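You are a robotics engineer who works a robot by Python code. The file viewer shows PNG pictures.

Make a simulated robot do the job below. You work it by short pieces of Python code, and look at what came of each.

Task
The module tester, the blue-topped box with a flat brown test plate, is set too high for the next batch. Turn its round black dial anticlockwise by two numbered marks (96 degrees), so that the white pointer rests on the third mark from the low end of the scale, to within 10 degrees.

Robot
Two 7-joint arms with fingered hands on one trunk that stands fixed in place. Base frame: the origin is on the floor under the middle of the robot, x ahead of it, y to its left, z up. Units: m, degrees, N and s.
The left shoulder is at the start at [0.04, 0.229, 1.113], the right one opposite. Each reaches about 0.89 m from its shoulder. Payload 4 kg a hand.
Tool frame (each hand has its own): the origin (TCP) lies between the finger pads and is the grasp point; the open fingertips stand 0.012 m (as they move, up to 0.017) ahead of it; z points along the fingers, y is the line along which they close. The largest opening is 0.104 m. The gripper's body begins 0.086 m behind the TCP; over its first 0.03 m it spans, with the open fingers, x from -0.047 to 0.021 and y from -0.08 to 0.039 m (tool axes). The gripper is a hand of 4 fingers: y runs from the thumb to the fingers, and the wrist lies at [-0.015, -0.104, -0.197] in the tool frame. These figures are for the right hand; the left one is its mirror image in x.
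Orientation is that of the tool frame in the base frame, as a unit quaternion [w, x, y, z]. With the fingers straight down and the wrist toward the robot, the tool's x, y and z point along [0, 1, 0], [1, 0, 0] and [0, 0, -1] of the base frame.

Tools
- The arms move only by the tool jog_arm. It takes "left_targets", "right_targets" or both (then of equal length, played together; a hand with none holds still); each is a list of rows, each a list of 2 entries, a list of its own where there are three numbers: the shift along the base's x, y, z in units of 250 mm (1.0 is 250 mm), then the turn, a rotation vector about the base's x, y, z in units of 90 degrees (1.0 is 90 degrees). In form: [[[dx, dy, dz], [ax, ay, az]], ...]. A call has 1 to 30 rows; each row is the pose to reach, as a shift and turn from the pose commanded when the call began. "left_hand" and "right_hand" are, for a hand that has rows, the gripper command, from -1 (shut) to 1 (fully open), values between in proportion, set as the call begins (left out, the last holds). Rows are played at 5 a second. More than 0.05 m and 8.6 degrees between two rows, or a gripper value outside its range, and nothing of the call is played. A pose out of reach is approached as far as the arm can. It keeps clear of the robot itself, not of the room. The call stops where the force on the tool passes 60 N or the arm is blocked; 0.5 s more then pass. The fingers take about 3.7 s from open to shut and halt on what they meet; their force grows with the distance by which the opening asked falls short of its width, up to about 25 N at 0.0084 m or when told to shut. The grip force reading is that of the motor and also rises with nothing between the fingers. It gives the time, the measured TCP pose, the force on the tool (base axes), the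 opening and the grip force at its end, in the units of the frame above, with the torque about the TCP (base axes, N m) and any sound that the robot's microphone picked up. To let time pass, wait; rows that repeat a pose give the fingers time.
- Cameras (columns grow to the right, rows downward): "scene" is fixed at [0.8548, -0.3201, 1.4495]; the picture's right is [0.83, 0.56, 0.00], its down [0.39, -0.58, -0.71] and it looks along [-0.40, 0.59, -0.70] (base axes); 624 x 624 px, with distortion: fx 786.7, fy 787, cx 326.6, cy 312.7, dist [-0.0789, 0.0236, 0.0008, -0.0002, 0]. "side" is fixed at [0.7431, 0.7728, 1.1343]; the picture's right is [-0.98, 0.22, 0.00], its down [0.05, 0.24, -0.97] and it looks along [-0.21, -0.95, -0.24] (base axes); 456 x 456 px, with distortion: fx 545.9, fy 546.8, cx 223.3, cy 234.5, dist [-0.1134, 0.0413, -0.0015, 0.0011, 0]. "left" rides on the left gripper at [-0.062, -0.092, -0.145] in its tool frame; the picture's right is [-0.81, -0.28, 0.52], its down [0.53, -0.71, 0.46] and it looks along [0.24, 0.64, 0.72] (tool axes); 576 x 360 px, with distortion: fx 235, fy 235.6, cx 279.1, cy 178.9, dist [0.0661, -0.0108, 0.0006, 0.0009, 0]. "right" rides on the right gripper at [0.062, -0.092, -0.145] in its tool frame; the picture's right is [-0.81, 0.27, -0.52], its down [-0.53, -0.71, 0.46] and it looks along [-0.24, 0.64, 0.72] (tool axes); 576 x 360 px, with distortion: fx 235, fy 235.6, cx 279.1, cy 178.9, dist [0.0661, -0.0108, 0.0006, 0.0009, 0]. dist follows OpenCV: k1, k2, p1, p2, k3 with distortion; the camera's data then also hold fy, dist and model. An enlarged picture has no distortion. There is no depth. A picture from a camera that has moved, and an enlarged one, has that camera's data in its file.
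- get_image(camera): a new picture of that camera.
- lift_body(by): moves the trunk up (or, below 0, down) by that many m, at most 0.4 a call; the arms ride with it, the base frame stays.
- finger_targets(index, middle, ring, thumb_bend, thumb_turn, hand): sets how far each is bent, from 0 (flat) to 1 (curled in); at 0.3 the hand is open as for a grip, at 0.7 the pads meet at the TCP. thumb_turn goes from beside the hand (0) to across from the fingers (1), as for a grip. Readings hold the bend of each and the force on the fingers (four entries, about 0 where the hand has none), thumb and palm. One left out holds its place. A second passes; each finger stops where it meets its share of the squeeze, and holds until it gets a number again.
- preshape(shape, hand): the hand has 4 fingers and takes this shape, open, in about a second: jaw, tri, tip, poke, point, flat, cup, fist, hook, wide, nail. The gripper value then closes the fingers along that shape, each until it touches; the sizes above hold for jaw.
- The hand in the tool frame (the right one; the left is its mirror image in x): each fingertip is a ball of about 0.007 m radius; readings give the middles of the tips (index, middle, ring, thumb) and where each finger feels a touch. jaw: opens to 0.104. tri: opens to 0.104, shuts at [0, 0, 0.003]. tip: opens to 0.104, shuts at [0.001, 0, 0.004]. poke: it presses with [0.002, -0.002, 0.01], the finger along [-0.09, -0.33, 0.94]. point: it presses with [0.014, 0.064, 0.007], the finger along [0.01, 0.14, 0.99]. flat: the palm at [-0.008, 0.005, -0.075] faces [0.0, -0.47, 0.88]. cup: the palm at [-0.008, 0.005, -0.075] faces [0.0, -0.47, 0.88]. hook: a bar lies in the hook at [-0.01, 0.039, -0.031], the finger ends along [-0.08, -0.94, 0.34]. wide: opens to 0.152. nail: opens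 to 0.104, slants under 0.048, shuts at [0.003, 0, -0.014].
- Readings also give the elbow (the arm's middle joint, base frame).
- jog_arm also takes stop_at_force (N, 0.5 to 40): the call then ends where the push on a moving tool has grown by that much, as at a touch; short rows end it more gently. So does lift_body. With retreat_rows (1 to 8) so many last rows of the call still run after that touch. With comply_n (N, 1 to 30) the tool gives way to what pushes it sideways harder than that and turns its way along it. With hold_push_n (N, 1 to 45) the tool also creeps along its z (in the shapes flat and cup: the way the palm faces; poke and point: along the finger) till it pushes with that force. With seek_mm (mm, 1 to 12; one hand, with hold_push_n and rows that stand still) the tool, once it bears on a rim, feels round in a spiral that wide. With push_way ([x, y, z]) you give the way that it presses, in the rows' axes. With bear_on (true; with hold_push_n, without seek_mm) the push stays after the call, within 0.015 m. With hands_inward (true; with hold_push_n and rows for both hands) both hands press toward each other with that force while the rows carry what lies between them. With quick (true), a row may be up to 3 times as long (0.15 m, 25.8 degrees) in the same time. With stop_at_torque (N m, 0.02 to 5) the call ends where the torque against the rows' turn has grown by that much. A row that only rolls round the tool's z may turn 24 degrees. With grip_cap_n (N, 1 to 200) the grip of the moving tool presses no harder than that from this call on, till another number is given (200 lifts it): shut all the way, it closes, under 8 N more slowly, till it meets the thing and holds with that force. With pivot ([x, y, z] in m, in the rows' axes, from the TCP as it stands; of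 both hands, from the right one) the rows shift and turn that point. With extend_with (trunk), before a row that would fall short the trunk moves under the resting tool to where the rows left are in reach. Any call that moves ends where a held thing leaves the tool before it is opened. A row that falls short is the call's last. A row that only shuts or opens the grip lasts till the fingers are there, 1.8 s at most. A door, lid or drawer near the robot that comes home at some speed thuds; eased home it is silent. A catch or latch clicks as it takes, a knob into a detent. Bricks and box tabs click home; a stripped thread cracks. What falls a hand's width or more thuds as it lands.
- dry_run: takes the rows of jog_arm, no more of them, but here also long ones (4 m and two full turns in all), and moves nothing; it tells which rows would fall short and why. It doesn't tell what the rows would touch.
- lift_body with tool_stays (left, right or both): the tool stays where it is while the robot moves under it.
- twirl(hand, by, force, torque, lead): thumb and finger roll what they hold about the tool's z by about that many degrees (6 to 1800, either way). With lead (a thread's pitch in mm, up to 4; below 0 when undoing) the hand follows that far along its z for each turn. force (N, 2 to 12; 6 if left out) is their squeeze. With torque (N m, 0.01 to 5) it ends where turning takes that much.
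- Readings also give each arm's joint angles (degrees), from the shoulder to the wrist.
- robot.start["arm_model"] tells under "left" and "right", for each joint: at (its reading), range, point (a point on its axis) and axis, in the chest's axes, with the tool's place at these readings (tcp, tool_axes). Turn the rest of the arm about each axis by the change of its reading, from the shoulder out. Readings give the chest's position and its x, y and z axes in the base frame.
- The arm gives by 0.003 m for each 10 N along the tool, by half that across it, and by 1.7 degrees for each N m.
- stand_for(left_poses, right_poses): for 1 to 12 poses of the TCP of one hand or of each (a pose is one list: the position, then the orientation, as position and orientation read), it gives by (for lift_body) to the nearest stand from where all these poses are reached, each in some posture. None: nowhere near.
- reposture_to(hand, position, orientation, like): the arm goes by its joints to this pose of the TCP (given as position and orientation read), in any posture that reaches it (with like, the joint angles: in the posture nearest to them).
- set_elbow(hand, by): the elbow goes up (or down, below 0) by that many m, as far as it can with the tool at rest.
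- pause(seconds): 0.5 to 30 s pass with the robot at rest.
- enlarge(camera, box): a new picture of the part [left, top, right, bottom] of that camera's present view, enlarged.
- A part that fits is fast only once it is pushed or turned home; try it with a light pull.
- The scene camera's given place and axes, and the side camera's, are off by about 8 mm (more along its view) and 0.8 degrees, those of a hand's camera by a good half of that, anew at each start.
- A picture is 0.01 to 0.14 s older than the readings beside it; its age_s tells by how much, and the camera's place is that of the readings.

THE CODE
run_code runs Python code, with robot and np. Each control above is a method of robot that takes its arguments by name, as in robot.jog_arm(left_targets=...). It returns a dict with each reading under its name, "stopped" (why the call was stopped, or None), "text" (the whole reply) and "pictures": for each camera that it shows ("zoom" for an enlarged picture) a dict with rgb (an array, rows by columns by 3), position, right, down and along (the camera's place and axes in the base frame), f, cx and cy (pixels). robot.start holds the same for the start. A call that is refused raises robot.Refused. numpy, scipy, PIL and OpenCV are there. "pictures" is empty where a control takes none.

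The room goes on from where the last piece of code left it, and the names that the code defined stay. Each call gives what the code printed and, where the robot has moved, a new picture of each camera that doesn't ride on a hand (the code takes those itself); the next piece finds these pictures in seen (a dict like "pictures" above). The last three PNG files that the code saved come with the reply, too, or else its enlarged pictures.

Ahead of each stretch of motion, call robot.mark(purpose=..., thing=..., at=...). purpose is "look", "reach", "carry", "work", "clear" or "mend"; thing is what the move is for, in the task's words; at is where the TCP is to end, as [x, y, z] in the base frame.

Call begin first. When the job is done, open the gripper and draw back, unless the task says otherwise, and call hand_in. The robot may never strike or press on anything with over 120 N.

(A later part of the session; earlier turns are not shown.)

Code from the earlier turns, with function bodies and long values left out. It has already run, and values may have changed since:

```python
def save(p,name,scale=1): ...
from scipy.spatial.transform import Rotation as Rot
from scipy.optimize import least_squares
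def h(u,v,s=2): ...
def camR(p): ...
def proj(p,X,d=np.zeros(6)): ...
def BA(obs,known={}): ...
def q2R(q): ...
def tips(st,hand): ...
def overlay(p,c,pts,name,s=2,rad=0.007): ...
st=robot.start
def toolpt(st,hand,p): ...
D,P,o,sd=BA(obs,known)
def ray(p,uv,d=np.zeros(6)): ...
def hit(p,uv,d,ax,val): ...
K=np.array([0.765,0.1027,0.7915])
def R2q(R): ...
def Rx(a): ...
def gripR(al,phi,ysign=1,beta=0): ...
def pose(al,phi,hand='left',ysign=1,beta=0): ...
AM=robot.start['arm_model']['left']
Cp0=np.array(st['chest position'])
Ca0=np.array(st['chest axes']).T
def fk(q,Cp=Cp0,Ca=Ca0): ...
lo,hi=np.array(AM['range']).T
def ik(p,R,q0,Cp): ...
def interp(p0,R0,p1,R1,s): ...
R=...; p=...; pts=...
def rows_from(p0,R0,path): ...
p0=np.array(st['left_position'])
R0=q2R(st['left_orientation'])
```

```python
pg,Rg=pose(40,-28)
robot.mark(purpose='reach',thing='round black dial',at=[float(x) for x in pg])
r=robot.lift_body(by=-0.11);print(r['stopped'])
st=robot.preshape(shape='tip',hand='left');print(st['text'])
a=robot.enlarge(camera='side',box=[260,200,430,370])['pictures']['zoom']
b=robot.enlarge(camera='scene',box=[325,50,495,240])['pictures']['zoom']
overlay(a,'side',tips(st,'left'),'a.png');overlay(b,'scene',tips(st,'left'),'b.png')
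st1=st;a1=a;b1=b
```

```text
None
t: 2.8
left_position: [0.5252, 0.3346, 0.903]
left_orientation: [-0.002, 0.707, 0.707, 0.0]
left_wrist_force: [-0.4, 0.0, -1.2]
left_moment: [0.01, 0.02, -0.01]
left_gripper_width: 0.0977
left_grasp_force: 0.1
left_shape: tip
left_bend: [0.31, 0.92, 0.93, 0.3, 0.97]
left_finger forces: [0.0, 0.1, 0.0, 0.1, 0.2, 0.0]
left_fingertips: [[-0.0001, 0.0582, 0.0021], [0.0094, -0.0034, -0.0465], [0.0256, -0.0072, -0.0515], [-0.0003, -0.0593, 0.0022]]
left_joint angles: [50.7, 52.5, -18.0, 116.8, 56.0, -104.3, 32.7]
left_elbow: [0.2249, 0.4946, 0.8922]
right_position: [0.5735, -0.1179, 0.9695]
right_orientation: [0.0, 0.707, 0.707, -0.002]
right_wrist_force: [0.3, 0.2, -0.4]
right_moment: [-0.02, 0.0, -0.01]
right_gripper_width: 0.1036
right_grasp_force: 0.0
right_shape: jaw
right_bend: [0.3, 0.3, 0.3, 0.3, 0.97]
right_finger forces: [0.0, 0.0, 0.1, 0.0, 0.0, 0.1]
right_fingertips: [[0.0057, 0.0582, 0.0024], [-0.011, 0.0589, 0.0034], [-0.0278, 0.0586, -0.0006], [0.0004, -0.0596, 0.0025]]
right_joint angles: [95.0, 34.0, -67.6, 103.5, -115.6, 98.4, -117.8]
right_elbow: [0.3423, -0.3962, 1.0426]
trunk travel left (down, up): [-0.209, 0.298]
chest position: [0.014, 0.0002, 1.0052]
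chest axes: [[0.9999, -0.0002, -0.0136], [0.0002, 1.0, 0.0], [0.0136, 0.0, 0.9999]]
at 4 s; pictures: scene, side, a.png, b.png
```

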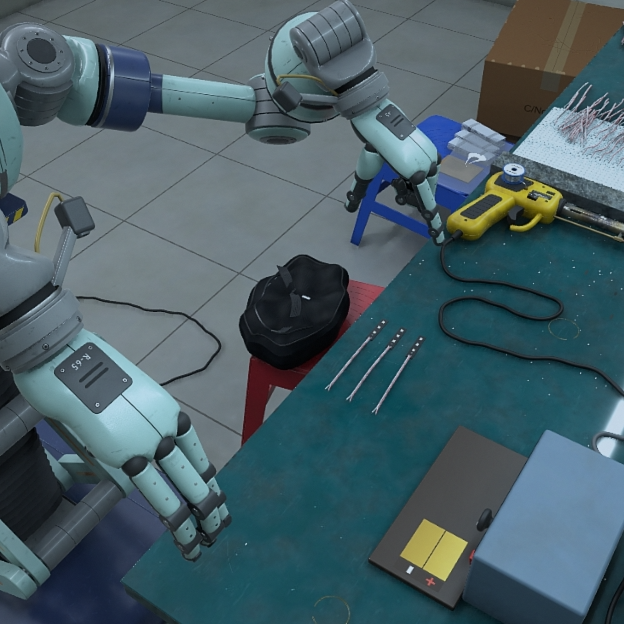

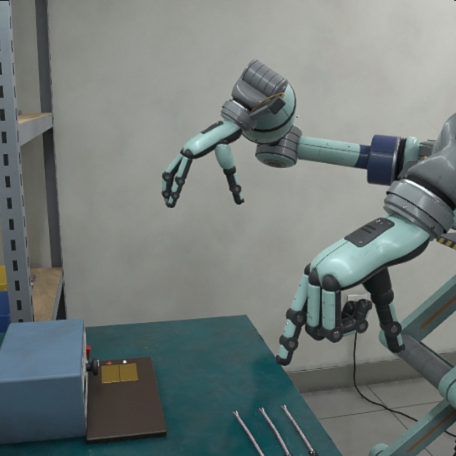

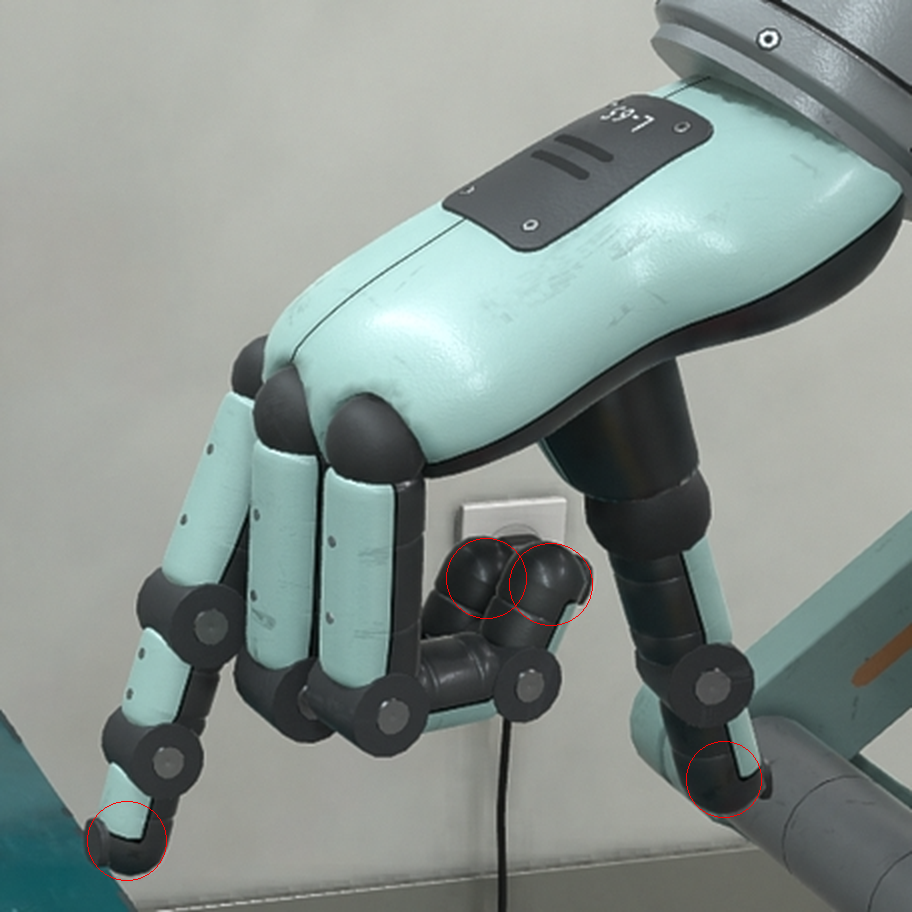

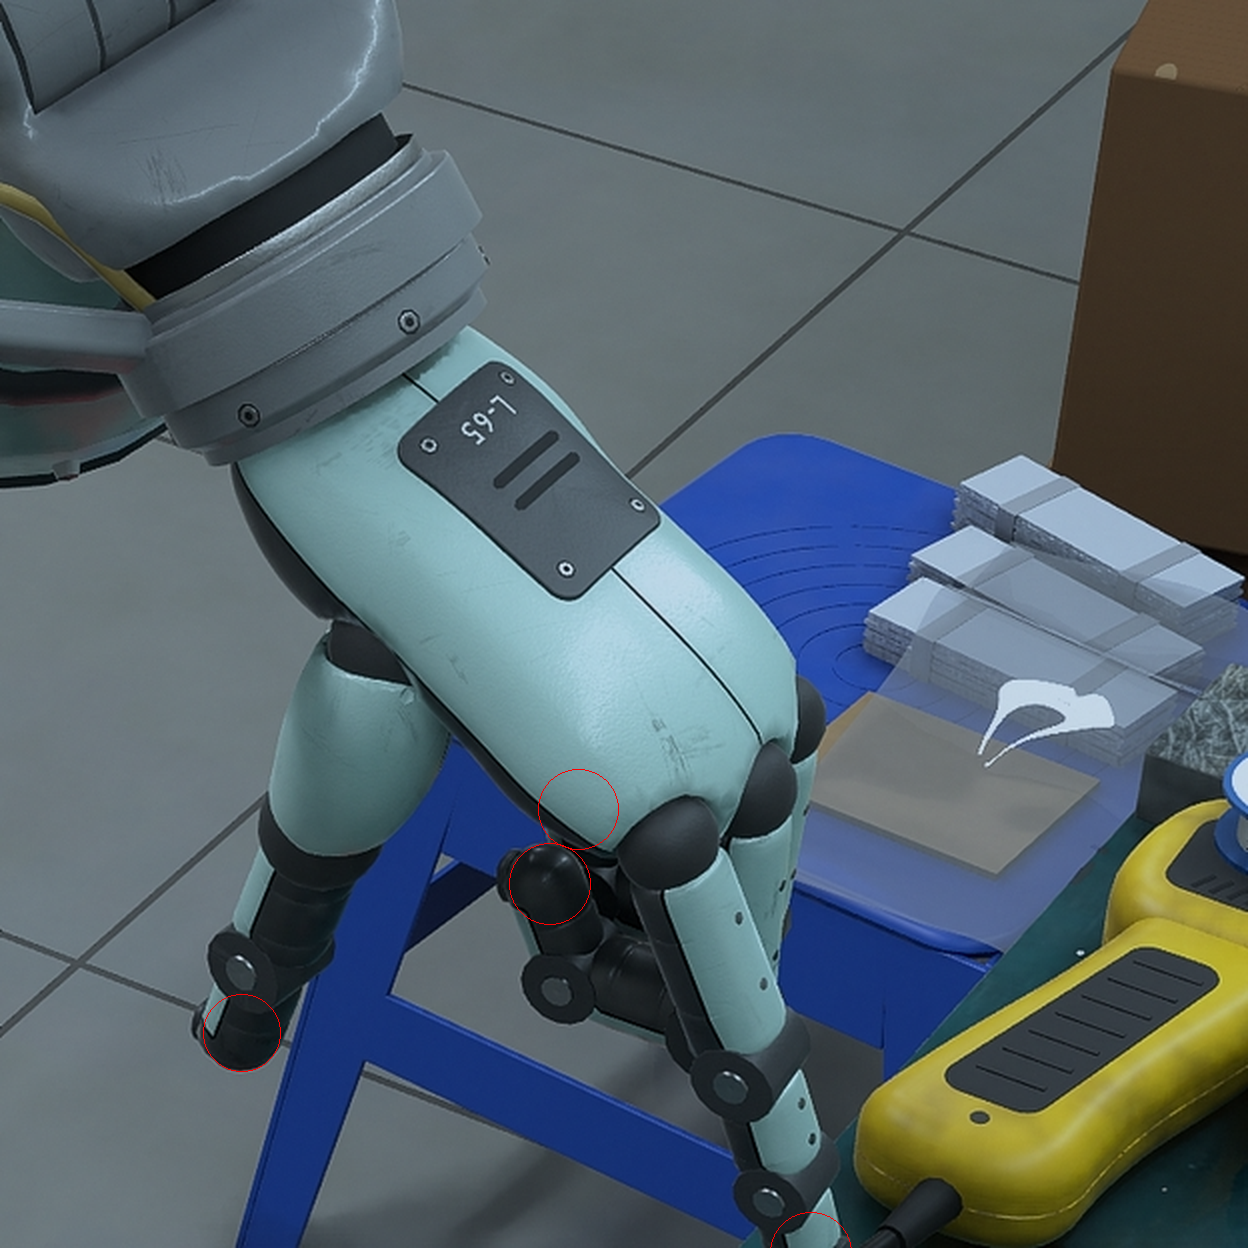

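```python
pl=np.array(st['left_position']);Rl=q2R(st['left_orientation'])
def tl(uv,x): return Rl.T@(hit(a1,h(*uv),D['side'],1,pl[1]+x)-pl)
for n,uv,x in [('ringPIP',(394,716),0.038),('ringDIP',(530,685),0.035),('midPIP',(310,703),0.019),('ringMCP',(374,441),0.036),('midMCP',(300,410),0.012),('ixMCP',(270,372),-0.012),('ixPIP',(211,626),0.002),('ixDIP',(169,761),0.005),('thIP',(712,688),0.007),('thMCP',(648,515),-0.002)]: print(n,tl(uv,x))
def disc(c,r,n=16): return [np.array(c)+r*np.array([0,np.cos(t),np.sin(t)]) for t in np.linspace(0,2*np.pi,n,endpoint=False)]
parts={'ringPIP':(disc(tl((394,716),0.038),0.0075),0),'ringDIP':(disc(tl((530,685),0.035),0.007),0),'midPIP':(disc(tl((310,703),0.019),0.0075),0),
'ringMCP':([tl((374,441),0.036)],0.011),'midMCP':([tl((300,410),0.012)],0.01),'ixtip':([np.array([0,0.023,0.004])],0.008),'thtip':([np.array([0,-0.023,0.004])],0.008),
'wrist':([np.array([0.015,-0.104,-0.197])],0.048),'flange':([np.array([0.015,-0.055,-0.135])],0.04)}
def clear(p,R):
    out={}
    for n,(pp,rad) in parts.items():
        X=p+np.array(pp)@R.T;fl=np.where((X[:,0]+rad>0.683)&(X[:,1]+rad>0.022),0.760,0.753);out[n]=round(float((X[:,2]-rad-fl).min()*1000),1)
    return out
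for al in (36,40,45,50):
    for ph in (-36,-28,0,20,40,60,68): print(al,ph,clear(*pose(al,ph)))
p0=pl;R0=Rl
for al in (42,45,48):
  for ph0 in (-26,-32):
    pg,Rg=pose(al,ph0)
    path=[(pg-Rg[:,2]*0.06,Rg)]+[pose(al,ph) for ph in np.linspace(ph0,ph0+96,7)]
    r=robot.dry_run(left_targets=rows_from(p0,R0,path));print(al,ph0,r['text'].split('\n')[0])
```

```text
ringPIP [ 0.0381  0.0261 -0.036 ]
ringDIP [ 0.0351  0.0004 -0.0379]
midPIP [ 0.0191  0.0328 -0.0306]
ringMCP [ 0.0362  0.0314 -0.0837]
midMCP [ 0.0122  0.0343 -0.0813]
ixMCP [-0.0118  0.0302 -0.0803]
ixPIP [ 0.0021  0.0448 -0.0389]
ixDIP [ 0.005   0.0528 -0.0153]
thIP [ 0.0071 -0.0507 -0.0203]
thMCP [-0.0019 -0.0402 -0.0514]
36 -36 {'ringPIP': 34.6, 'ringDIP': 22.7, 'midPIP': 48.5, 'ringMCP': 56.3, 'midMCP': 73.6, 'ixtip': 36.4, 'thtip': 9.3, 'wrist': 14.5, 'flange': 14.8}
36 -28 {'ringPIP': 31.3, 'ringDIP': 22.7, 'midPIP': 45.3, 'ringMCP': 54.1, 'midMCP': 72.4, 'ixtip': 33.6, 'thtip': 12.0, 'wrist': 34.6, 'flange': 26.4}
36 0 {'ringPIP': 19.0, 'ringDIP': 22.8, 'midPIP': 31.2, 'ringMCP': 41.9, 'midMCP': 60.9, 'ixtip': 22.7, 'thtip': 22.7, 'wrist': 95.7, 'flange': 60.3}
36 20 {'ringPIP': 10.2, 'ringDIP': 22.6, 'midPIP': 19.3, 'ringMCP': 29.9, 'midMCP': 46.8, 'ixtip': 14.9, 'thtip': 30.6, 'wrist': 124.9, 'flange': 74.9}
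36 40 {'ringPIP': 2.7, 'ringDIP': 22.3, 'midPIP': 7.7, 'ringMCP': 16.8, 'midMCP': 29.7, 'ixtip': 8.1, 'thtip': 37.7, 'wrist': 137.9, 'flange': 79.5}
36 60 {'ringPIP': -2.0, 'ringDIP': 22.5, 'midPIP': -1.7, 'ringMCP': 4.1, 'midMCP': 11.5, 'ixtip': 3.2, 'thtip': 43.0, 'wrist': 133.2, 'flange': 73.5}
36 68 {'ringPIP': -2.8, 'ringDIP': 22.9, 'midPIP': -4.5, 'ringMCP': -0.5, 'midMCP': 4.5, 'ixtip': 1.9, 'thtip': 44.5, 'wrist': 126.3, 'flange': 68.3}
40 -36 {'ringPIP': 37.5, 'ringDIP': 25.6, 'midPIP': 50.5, 'ringMCP': 61.5, 'midMCP': 77.8, 'ixtip': 36.4, 'thtip': 9.4, 'wrist': 24.0, 'flange': 21.5}
40 -28 {'ringPIP': 34.5, 'ringDIP': 25.9, 'midPIP': 47.5, 'ringMCP': 59.8, 'midMCP': 77.1, 'ixtip': 33.6, 'thtip': 12.0, 'wrist': 44.9, 'flange': 33.7}
40 0 {'ringPIP': 22.5, 'ringDIP': 26.2, 'midPIP': 33.5, 'ringMCP': 48.4, 'midMCP': 66.2, 'ixtip': 22.7, 'thtip': 22.7, 'wrist': 107.4, 'flange': 68.6}
40 20 {'ringPIP': 13.5, 'ringDIP': 25.8, 'midPIP': 21.6, 'ringMCP': 35.9, 'midMCP': 51.8, 'ixtip': 14.9, 'thtip': 30.6, 'wrist': 136.0, 'flange': 82.8}
40 40 {'ringPIP': 5.5, 'ringDIP': 25.1, 'midPIP': 9.6, 'ringMCP': 21.7, 'midMCP': 33.7, 'ixtip': 8.1, 'thtip': 37.7, 'wrist': 146.9, 'flange': 85.9}
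40 60 {'ringPIP': -0.1, 'ringDIP': 24.4, 'midPIP': -0.4, 'ringMCP': 7.3, 'midMCP': 14.2, 'ixtip': 3.2, 'thtip': 43.0, 'wrist': 139.0, 'flange': 77.7}
40 68 {'ringPIP': -1.4, 'ringDIP': 24.2, 'midPIP': -3.5, 'ringMCP': 1.9, 'midMCP': 6.5, 'ixtip': 1.9, 'thtip': 44.5, 'wrist': 130.7, 'flange': 71.4}
45 -36 {'ringPIP': 41.2, 'ringDIP': 29.3, 'midPIP': 53.0, 'ringMCP': 67.8, 'midMCP': 82.9, 'ixtip': 36.4, 'thtip': 9.4, 'wrist': 35.2, 'flange': 29.5}
45 -28 {'ringPIP': 38.5, 'ringDIP': 29.8, 'midPIP': 50.2, 'ringMCP': 66.7, 'midMCP': 82.6, 'ixtip': 33.7, 'thtip': 12.1, 'wrist': 57.2, 'flange': 42.5}
45 0 {'ringPIP': 26.9, 'ringDIP': 30.6, 'midPIP': 36.5, 'ringMCP': 56.2, 'midMCP': 72.5, 'ixtip': 22.8, 'thtip': 22.8, 'wrist': 121.3, 'flange': 78.5}
45 20 {'ringPIP': 17.6, 'ringDIP': 30.0, 'midPIP': 24.3, 'ringMCP': 43.3, 'midMCP': 57.7, 'ixtip': 15.0, 'thtip': 30.7, 'wrist': 149.0, 'flange': 92.0}
45 40 {'ringPIP': 9.0, 'ringDIP': 28.5, 'midPIP': 12.0, 'ringMCP': 27.7, 'midMCP': 38.5, 'ixtip': 8.2, 'thtip': 37.7, 'wrist': 157.6, 'flange': 93.5}
45 60 {'ringPIP': 2.2, 'ringDIP': 26.7, 'midPIP': 1.2, 'ringMCP': 11.2, 'midMCP': 17.3, 'ixtip': 3.2, 'thtip': 43.1, 'wrist': 146.0, 'flange': 82.6}
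45 68 {'ringPIP': 0.4, 'ringDIP': 26.0, 'midPIP': -2.3, 'ringMCP': 4.8, 'midMCP': 8.8, 'ixtip': 1.9, 'thtip': 44.6, 'wrist': 135.9, 'flange': 75.1}
50 -36 {'ringPIP': 44.9, 'ringDIP': 32.9, 'midPIP': 55.4, 'ringMCP': 73.9, 'midMCP': 87.6, 'ixtip': 36.5, 'thtip': 9.5, 'wrist': 45.6, 'flange': 37.0}
50 -28 {'ringPIP': 42.5, 'ringDIP': 33.8, 'midPIP': 52.9, 'ringMCP': 73.4, 'midMCP': 87.8, 'ixtip': 33.7, 'thtip': 12.1, 'wrist': 68.5, 'flange': 50.6}
50 0 {'ringPIP': 31.3, 'ringDIP': 35.0, 'midPIP': 39.4, 'ringMCP': 63.8, 'midMCP': 78.4, 'ixtip': 22.9, 'thtip': 22.9, 'wrist': 134.2, 'flange': 87.7}
50 20 {'ringPIP': 21.8, 'ringDIP': 34.1, 'midPIP': 27.1, 'ringMCP': 50.4, 'midMCP': 63.2, 'ixtip': 15.0, 'thtip': 30.8, 'wrist': 161.1, 'flange': 100.7}
50 40 {'ringPIP': 12.5, 'ringDIP': 32.0, 'midPIP': 14.3, 'ringMCP': 33.5, 'midMCP': 43.0, 'ixtip': 8.2, 'thtip': 37.8, 'wrist': 167.4, 'flange': 100.5}
50 60 {'ringPIP': 4.6, 'ringDIP': 29.0, 'midPIP': 2.8, 'ringMCP': 15.0, 'midMCP': 20.3, 'ixtip': 3.3, 'thtip': 43.1, 'wrist': 152.4, 'flange': 87.2}
50 68 {'ringPIP': 2.2, 'ringDIP': 27.7, 'midPIP': -1.1, 'ringMCP': 7.6, 'midMCP': 11.0, 'ixtip': 1.9, 'thtip': 44.6, 'wrist': 140.8, 'flange': 78.5}
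42 -26 every row is in reach
42 -32 every row is in reach
45 -26 every row is in reach
45 -32 every row is in reach
48 -26 every row is in reach
48 -32 every row is in reach
at 7 s; pictures: scene, side
```

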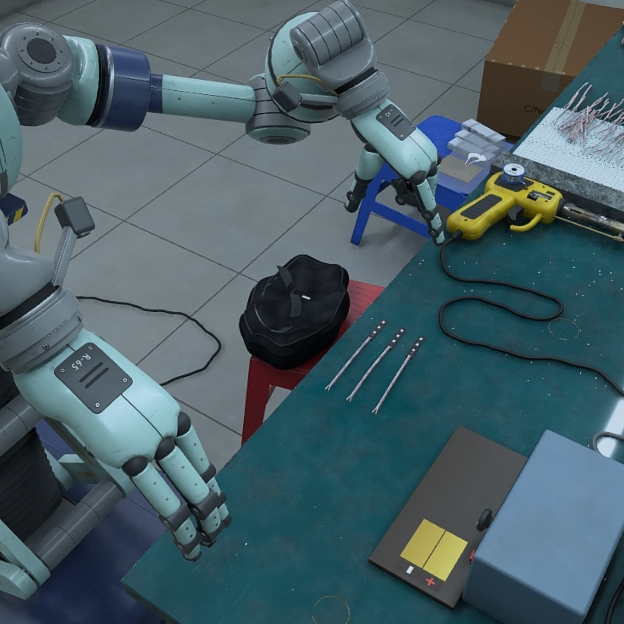

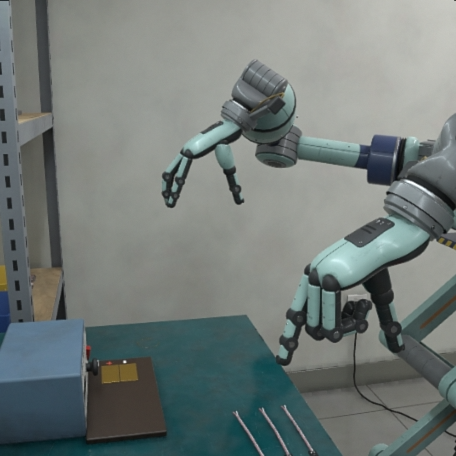

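```python
OFF=np.array([-0.0005,0.003,0.0035])
def pose(al,phi):
    R=gripR(al,phi);return K-R@OFF,R
pg,Rg=pose(43,-35)
pre=pg-Rg[:,2]*0.03
cp,cR=np.array(st['left_position']),q2R(st['left_orientation'])
def ease(n): 
    s=np.arange(1,n+1)/n;return 0.35*s+0.65*(3*s**2-2*s**3)
path=[interp(cp,cR,pre,Rg,s) for s in ease(18)]
print([min(clear(*x).values()) for x in path])
rows=rows_from(cp,cR,path)
d=robot.dry_run(left_targets=rows+rows_from(cp,cR,[pose(43+10*s,-35+96*s) for s in np.linspace(0,1,7)]));print(d['text'])
if 'every row' in d['text']:
    robot.mark(purpose='reach',thing='round black dial',at=[float(x) for x in pg])
    st=robot.jog_arm(left_targets=rows,left_hand=-0.22);print(st['text'])
    cp,cR=pre,Rg
    print('err',np.array(st['left_position'])-cp,np.degrees(Rot.from_matrix(q2R(st['left_orientation'])@cR.T).as_rotvec()))
    a=robot.enlarge(camera='side',box=[65,310,165,410])['pictures']['zoom']
    b=robot.enlarge(camera='scene',box=[410,455,530,575])['pictures']['zoom']
    l=robot.get_image(camera='left')['pictures']['left']
    overlay(a,'side',tips(st,'left'),'a.png');overlay(b,'scene',tips(st,'left'),'b.png');overlay(l,'left',np.r_[tips(st,'left'),[K]],'l.png')
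```

```text
[135.1, 130.8, 125.5, 119.3, 112.3, 104.8, 97.0, 89.0, 81.0, 73.2, 65.7, 58.7, 45.2, 39.5, 34.5, 30.3, 27.0, 24.8]
every row is in reach
left fingertips at the last pose, as now bent (base frame): [[0.762, 0.131, 0.744], [0.726, 0.13, 0.814], [0.708, 0.126, 0.816], [0.762, 0.073, 0.847]]
t: 13.0
left_position: [0.7412, 0.0873, 0.8065]
left_orientation: [0.38, 0.119, 0.874, 0.277]
left_wrist_force: [-0.1, 0.6, 0.1]
left_moment: [-0.01, 0.02, 0.02]
left_gripper_width: 0.0396
left_grasp_force: 0.0
left_shape: tip
left_bend: [0.53, 0.93, 0.95, 0.55, 1.0]
left_finger forces: [0.1, 0.0, 0.0, 0.0, 0.1, 0.0]
left_fingertips: [[0.0003, 0.0274, 0.0038], [0.0093, -0.0036, -0.0466], [0.025, -0.0066, -0.0558], [0.0, -0.0288, 0.0035]]
left_joint angles: [62.5, -9.3, -61.1, 46.2, -37.3, -101.7, 126.4]
left_elbow: [0.3438, 0.148, 0.8637]
right_position: [0.5735, -0.1178, 0.9693]
right_orientation: [0.0, 0.707, 0.707, -0.002]
right_wrist_force: [1.0, -0.7, -0.7]
right_moment: [-0.04, -0.05, -0.03]
right_gripper_width: 0.1036
right_grasp_force: 0.0
right_shape: jaw
right_bend: [0.3, 0.3, 0.3, 0.3, 0.97]
right_finger forces: [0.0, 0.0, 0.1, 0.0, 0.0, 0.0]
right_fingertips: [[0.0057, 0.0582, 0.0024], [-0.011, 0.0589, 0.0034], [-0.0278, 0.0586, -0.0006], [0.0004, -0.0596, 0.0025]]
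right_joint angles: [95.0, 34.0, -67.6, 103.5, -115.5, 98.4, -117.8]
right_elbow: [0.3423, -0.3962, 1.0426]
left joints allow a turn about the tool's z of: [240.0, -20.0]
trunk travel left (down, up): [-0.209, 0.298]
chest position: [0.0136, -0.0001, 1.0047]
chest axes: [[0.9999, 0.0, -0.0138], [0.0, 1.0, -0.0001], [0.0138, 0.0001, 0.9999]]
err [ 0.001  -0.     -0.0017] [ 0.1078 -0.043   0.1455]
at 13 s; pictures: scene, side, a.png, b.png, l.png
```

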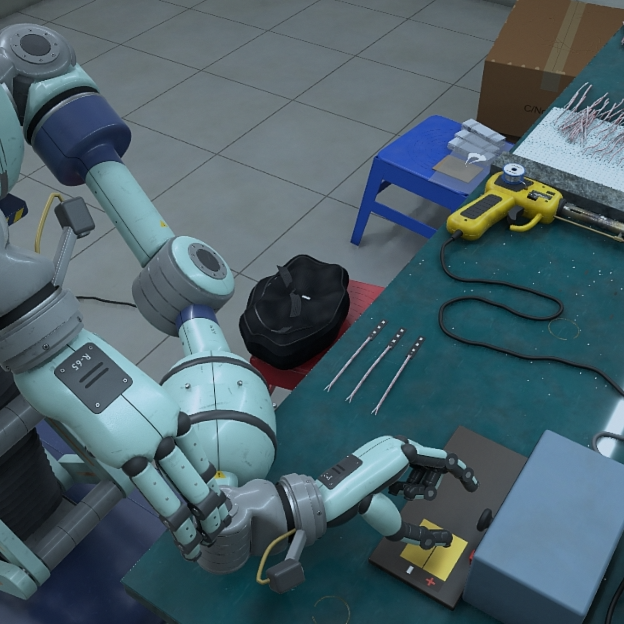

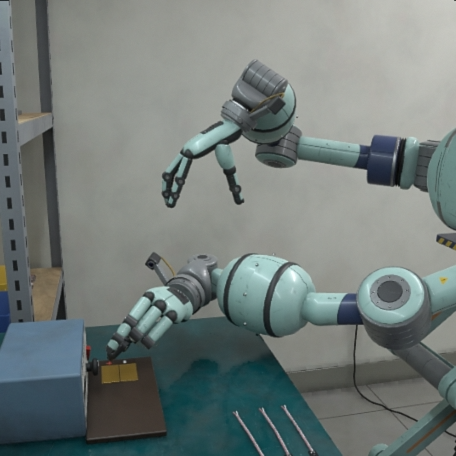

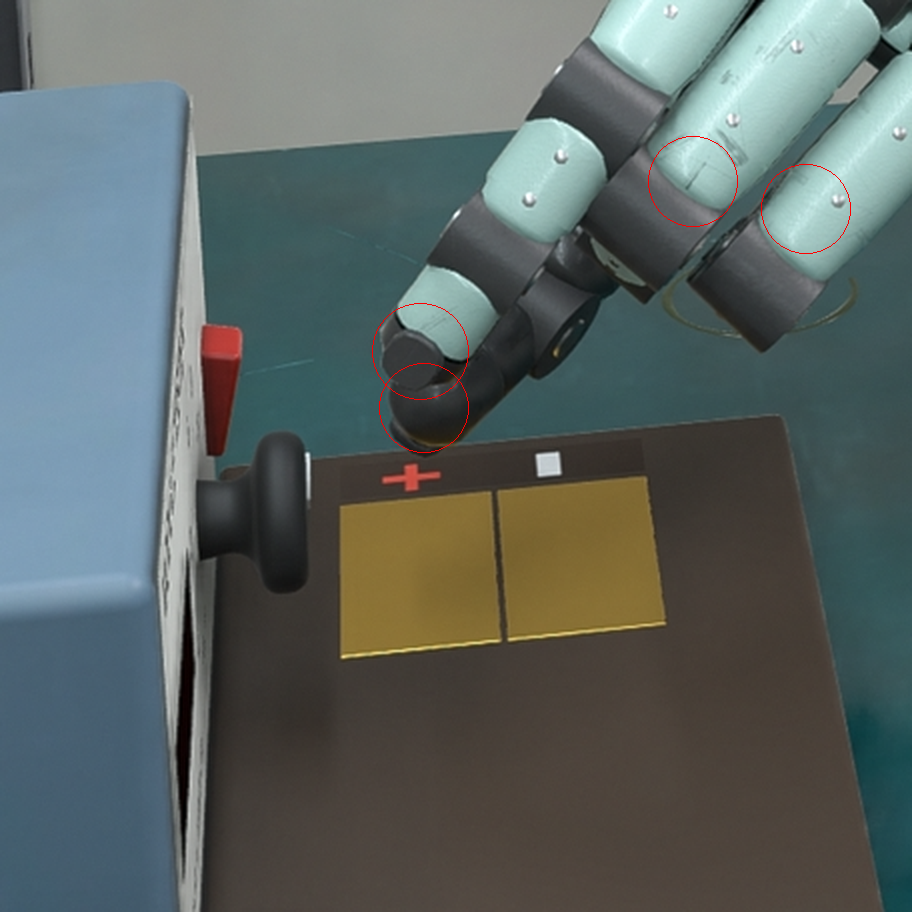

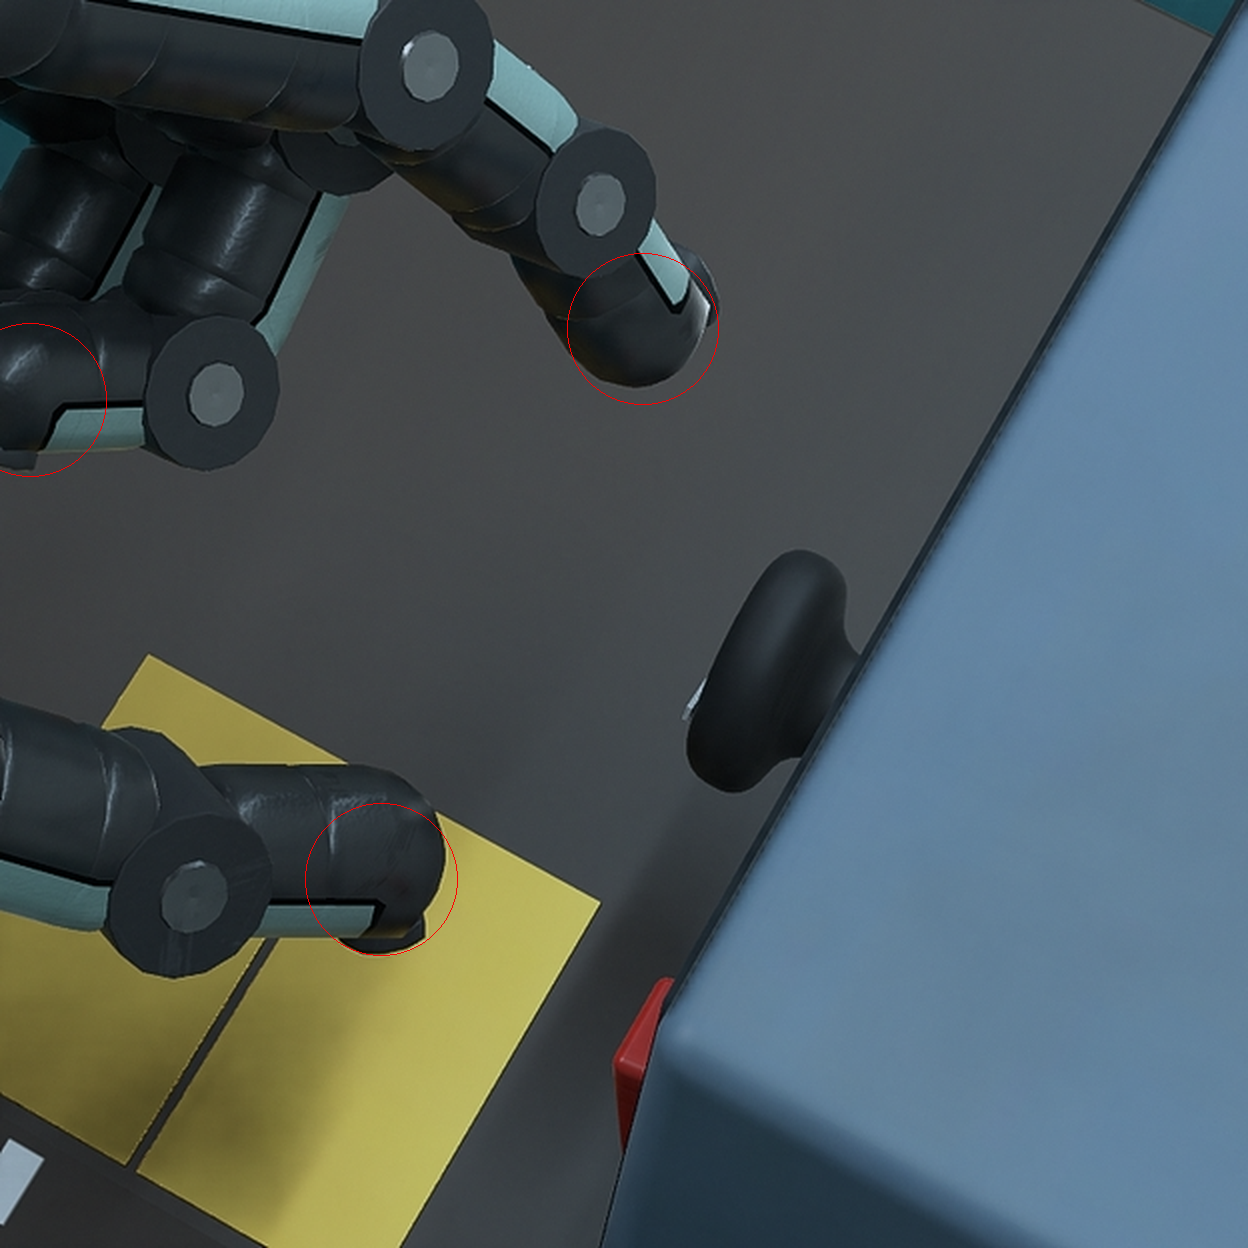

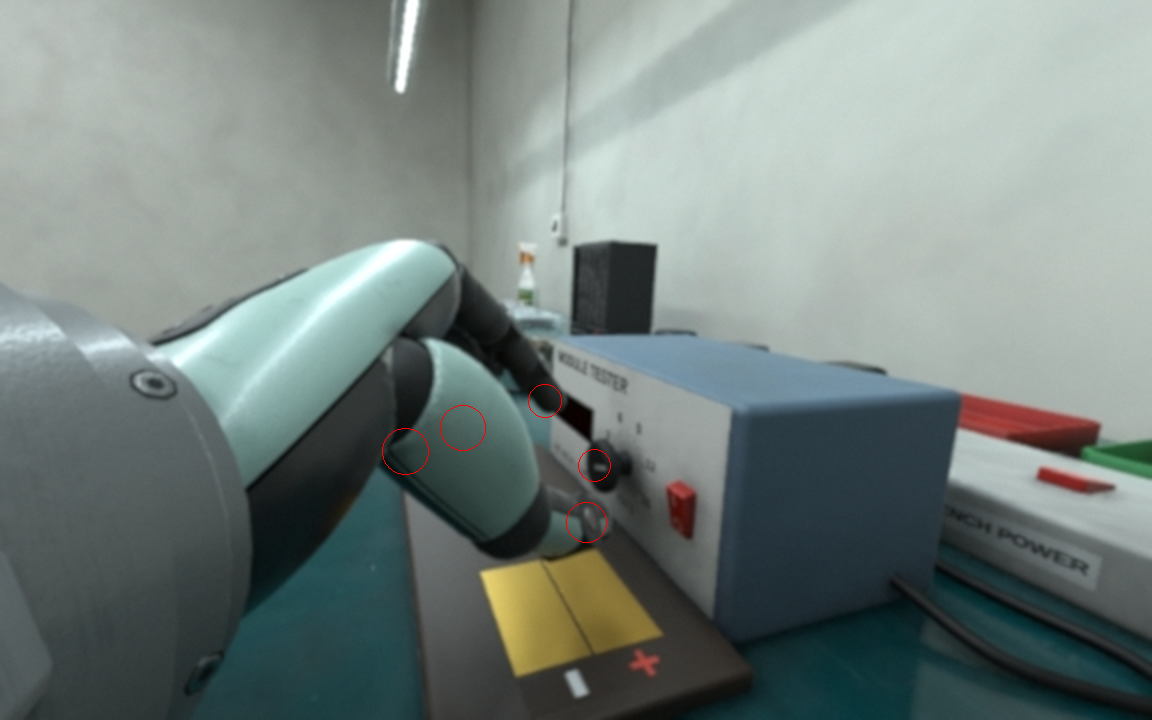

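```python
def tri(*rs):
    A=np.zeros((3,3));bb=np.zeros(3)
    for c,v in rs: M=np.eye(3)-np.outer(v,v);A+=M;bb+=M@c
    X=np.linalg.solve(A,bb);return X,[round(float(np.linalg.norm(np.cross(X-c,v))),4) for c,v in rs]
tp=tips(st,'left');pl=np.array(st['left_position']);Rl=q2R(st['left_orientation'])
ix=tri(ray(b,h(633,314),D['scene']),ray(a,h(427,343),D['side']));th=tri(ray(b,h(370,850),D['scene']),ray(a,h(432,402),D['side']));kn=tri(ray(b,h(767,671),D['scene']),ray(a,h(283,512),D['side']))
print(ix,ix[0]-tp[0]);print(th,th[0]-tp[3]);print(kn)
dv=(ix[0]-tp[0]+th[0]-tp[3])/2
def tlb(uv,x):
    c,v=ray(b,h(*uv),D['scene']);c=Rl.T@(c-dv-pl);v=Rl.T@v;return c+v*(x-c[0])/v[0]
print('DIP',tlb((600,203),-0.009),'PIP',tlb((430,66),-0.013))
print('DIP',Rl.T@(tri(ray(b,h(600,203),D['scene']),ray(a,h(455,214),D['side']))[0]-dv-pl),'PIP',Rl.T@(tri(ray(b,h(430,66),D['scene']),ray(a,h(557,73),D['side']))[0]-dv-pl))
lz=robot.enlarge(camera='left',box=[250,180,370,285])['pictures']['zoom']
overlay(lz,'left',np.r_[tips(st,'left'),[K]],'lz.png')
r1=robot.get_image(camera='right')['pictures']['right'];save(r1,'r1.png',2)
uv=proj(r1,K,D['right'])[0];print(uv)
rz=robot.enlarge(camera='right',box=[int(uv[0]-40),int(uv[1]-28),int(uv[0]+40),int(uv[1]+28)])['pictures']['zoom'];overlay(rz,'right',np.r_[tips(st,'left'),[K]],'rz.png')
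```

```text
(array([0.7426, 0.1115, 0.8213]), [0.0002, 0.0002]) [-0.0011  0.0002  0.0013]
(array([0.7422, 0.0664, 0.7896]), [0.0004, 0.0004]) [-0.0017  0.0013  0.0016]
(array([0.7649, 0.1027, 0.7917]), [0.0001, 0.0001])
DIP [-0.009   0.0347 -0.0108] PIP [-0.013   0.0388 -0.0359]
DIP [-0.0094  0.0347 -0.0112] PIP [-0.0124  0.0388 -0.0356]
[134.5198  87.2934]
at 13 s; pictures: lz.png, r1.png, rz.png
```

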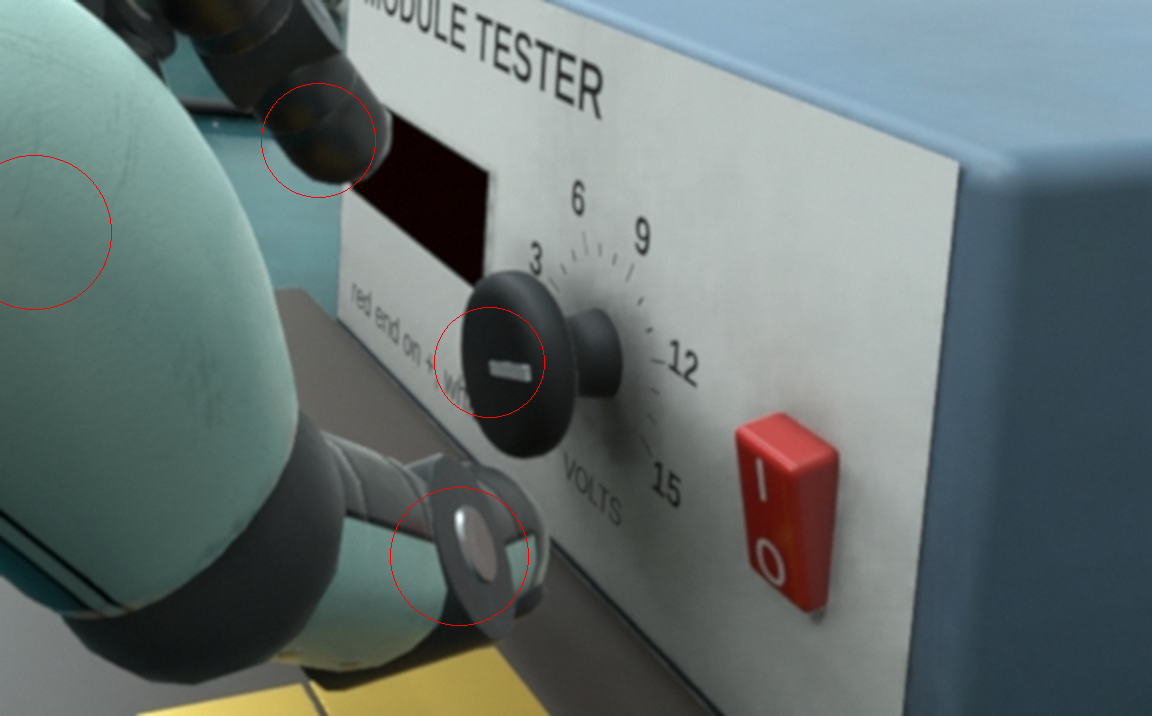

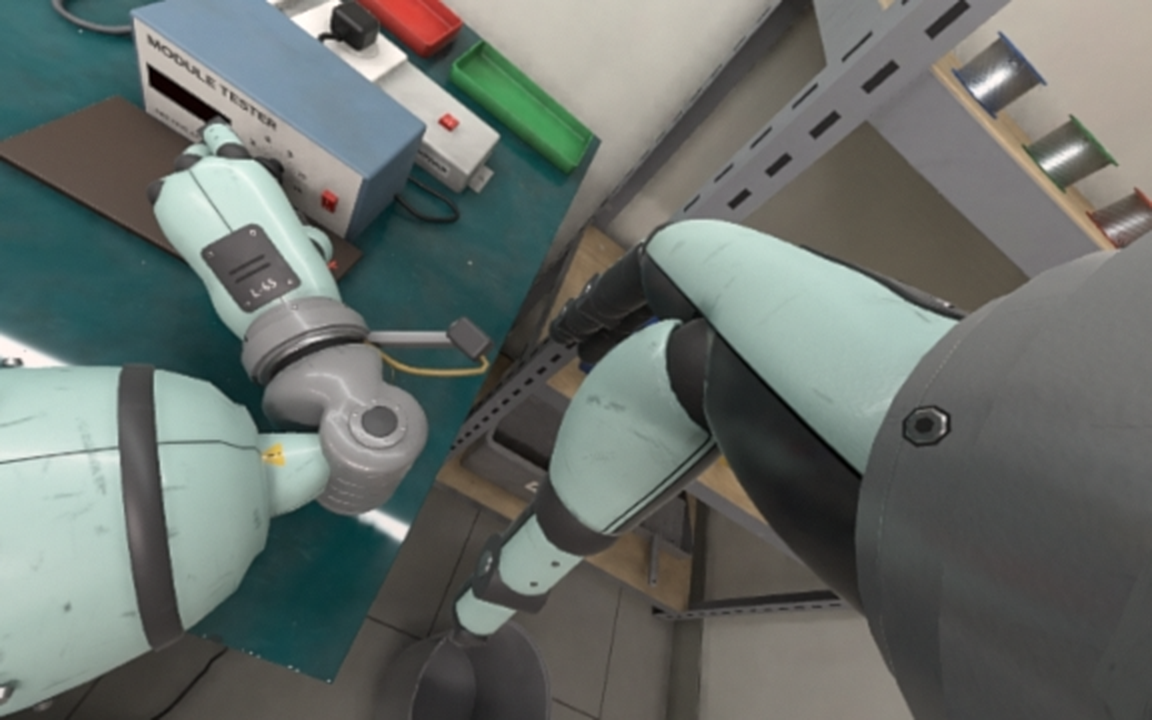

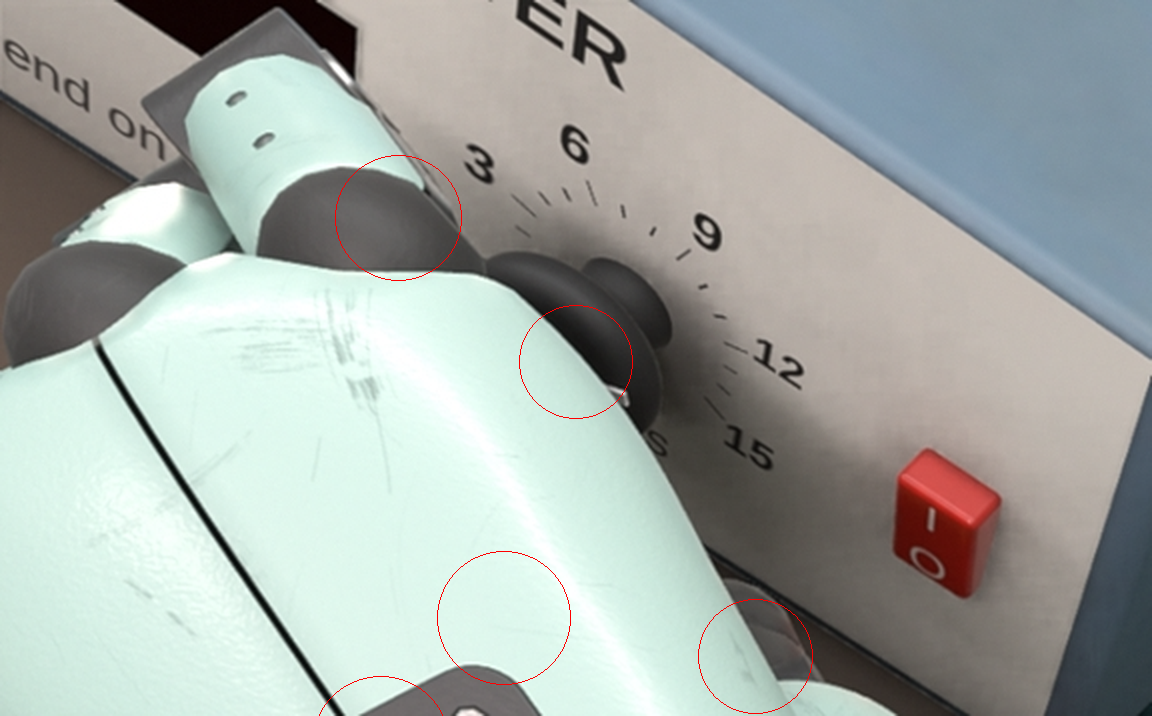

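```python
Kcam=np.array([0.7649,0.1027,0.7917])
K=np.array([0.7655,0.1021,0.7919]);OFF=np.array([0.0,0.002,0.0037])
pg,Rg=pose(43,-36)
path=[interp(cp,cR,pg,Rg,s) for s in ease(6)]
robot.mark(purpose='reach',thing='round black dial',at=[float(x) for x in pg])
st=robot.jog_arm(left_targets=rows_from(cp,cR,path),stop_at_force=8)
def show(st):
    print('\n'.join(l for l in st['text'].split('\n') if not l.startswith(('right','chest','trunk'))),st['stopped'])
    print('err',np.array(st['left_position'])-cp,np.degrees(Rot.from_matrix(q2R(st['left_orientation'])@cR.T).as_rotvec()))
cp,cR=pg,Rg
show(st)
def look():
    global a,b,lz
    a=robot.enlarge(camera='side',box=[65,325,150,410])['pictures']['zoom']
    b=robot.enlarge(camera='scene',box=[425,465,530,570])['pictures']['zoom']
    l=robot.get_image(camera='left')['pictures']['left'];uv=proj(l,Kcam)[0]
    lz=robot.enlarge(camera='left',box=[int(uv[0]-60),int(uv[1]-42),int(uv[0]+60),int(uv[1]+42)])['pictures']['zoom']
    save(a,'a.png',2);save(b,'b.png',2);save(lz,'lz.png',2)
look()
```

```text
t: 15.3
left_position: [0.7623, 0.1004, 0.7916]
left_orientation: [0.377, 0.122, 0.873, 0.286]
left_wrist_force: [0.4, -0.3, -0.1]
left_moment: [-0.01, 0.01, 0.0]
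left_gripper_width: 0.0396
left_grasp_force: 0.1
left_shape: tip
left_bend: [0.53, 0.93, 0.95, 0.55, 1.0]
left_finger forces: [0.0, 0.0, 0.0, 0.0, 0.0, 0.1]
left_fingertips: [[0.0003, 0.0274, 0.0038], [0.0093, -0.0036, -0.0466], [0.025, -0.0066, -0.0558], [0.0, -0.0288, 0.0035]]
left_joint angles: [67.7, -10.8, -71.4, 34.3, -25.5, -97.1, 133.3]
left_elbow: [0.3532, 0.1372, 0.8875]
left joints allow a turn about the tool's z of: [160.0, 0.0] None
err [-0.0005  0.0014 -0.0012] [0.2128 0.1824 0.3195]
at 15 s; pictures: scene, side, a.png, b.png, lz.png
```

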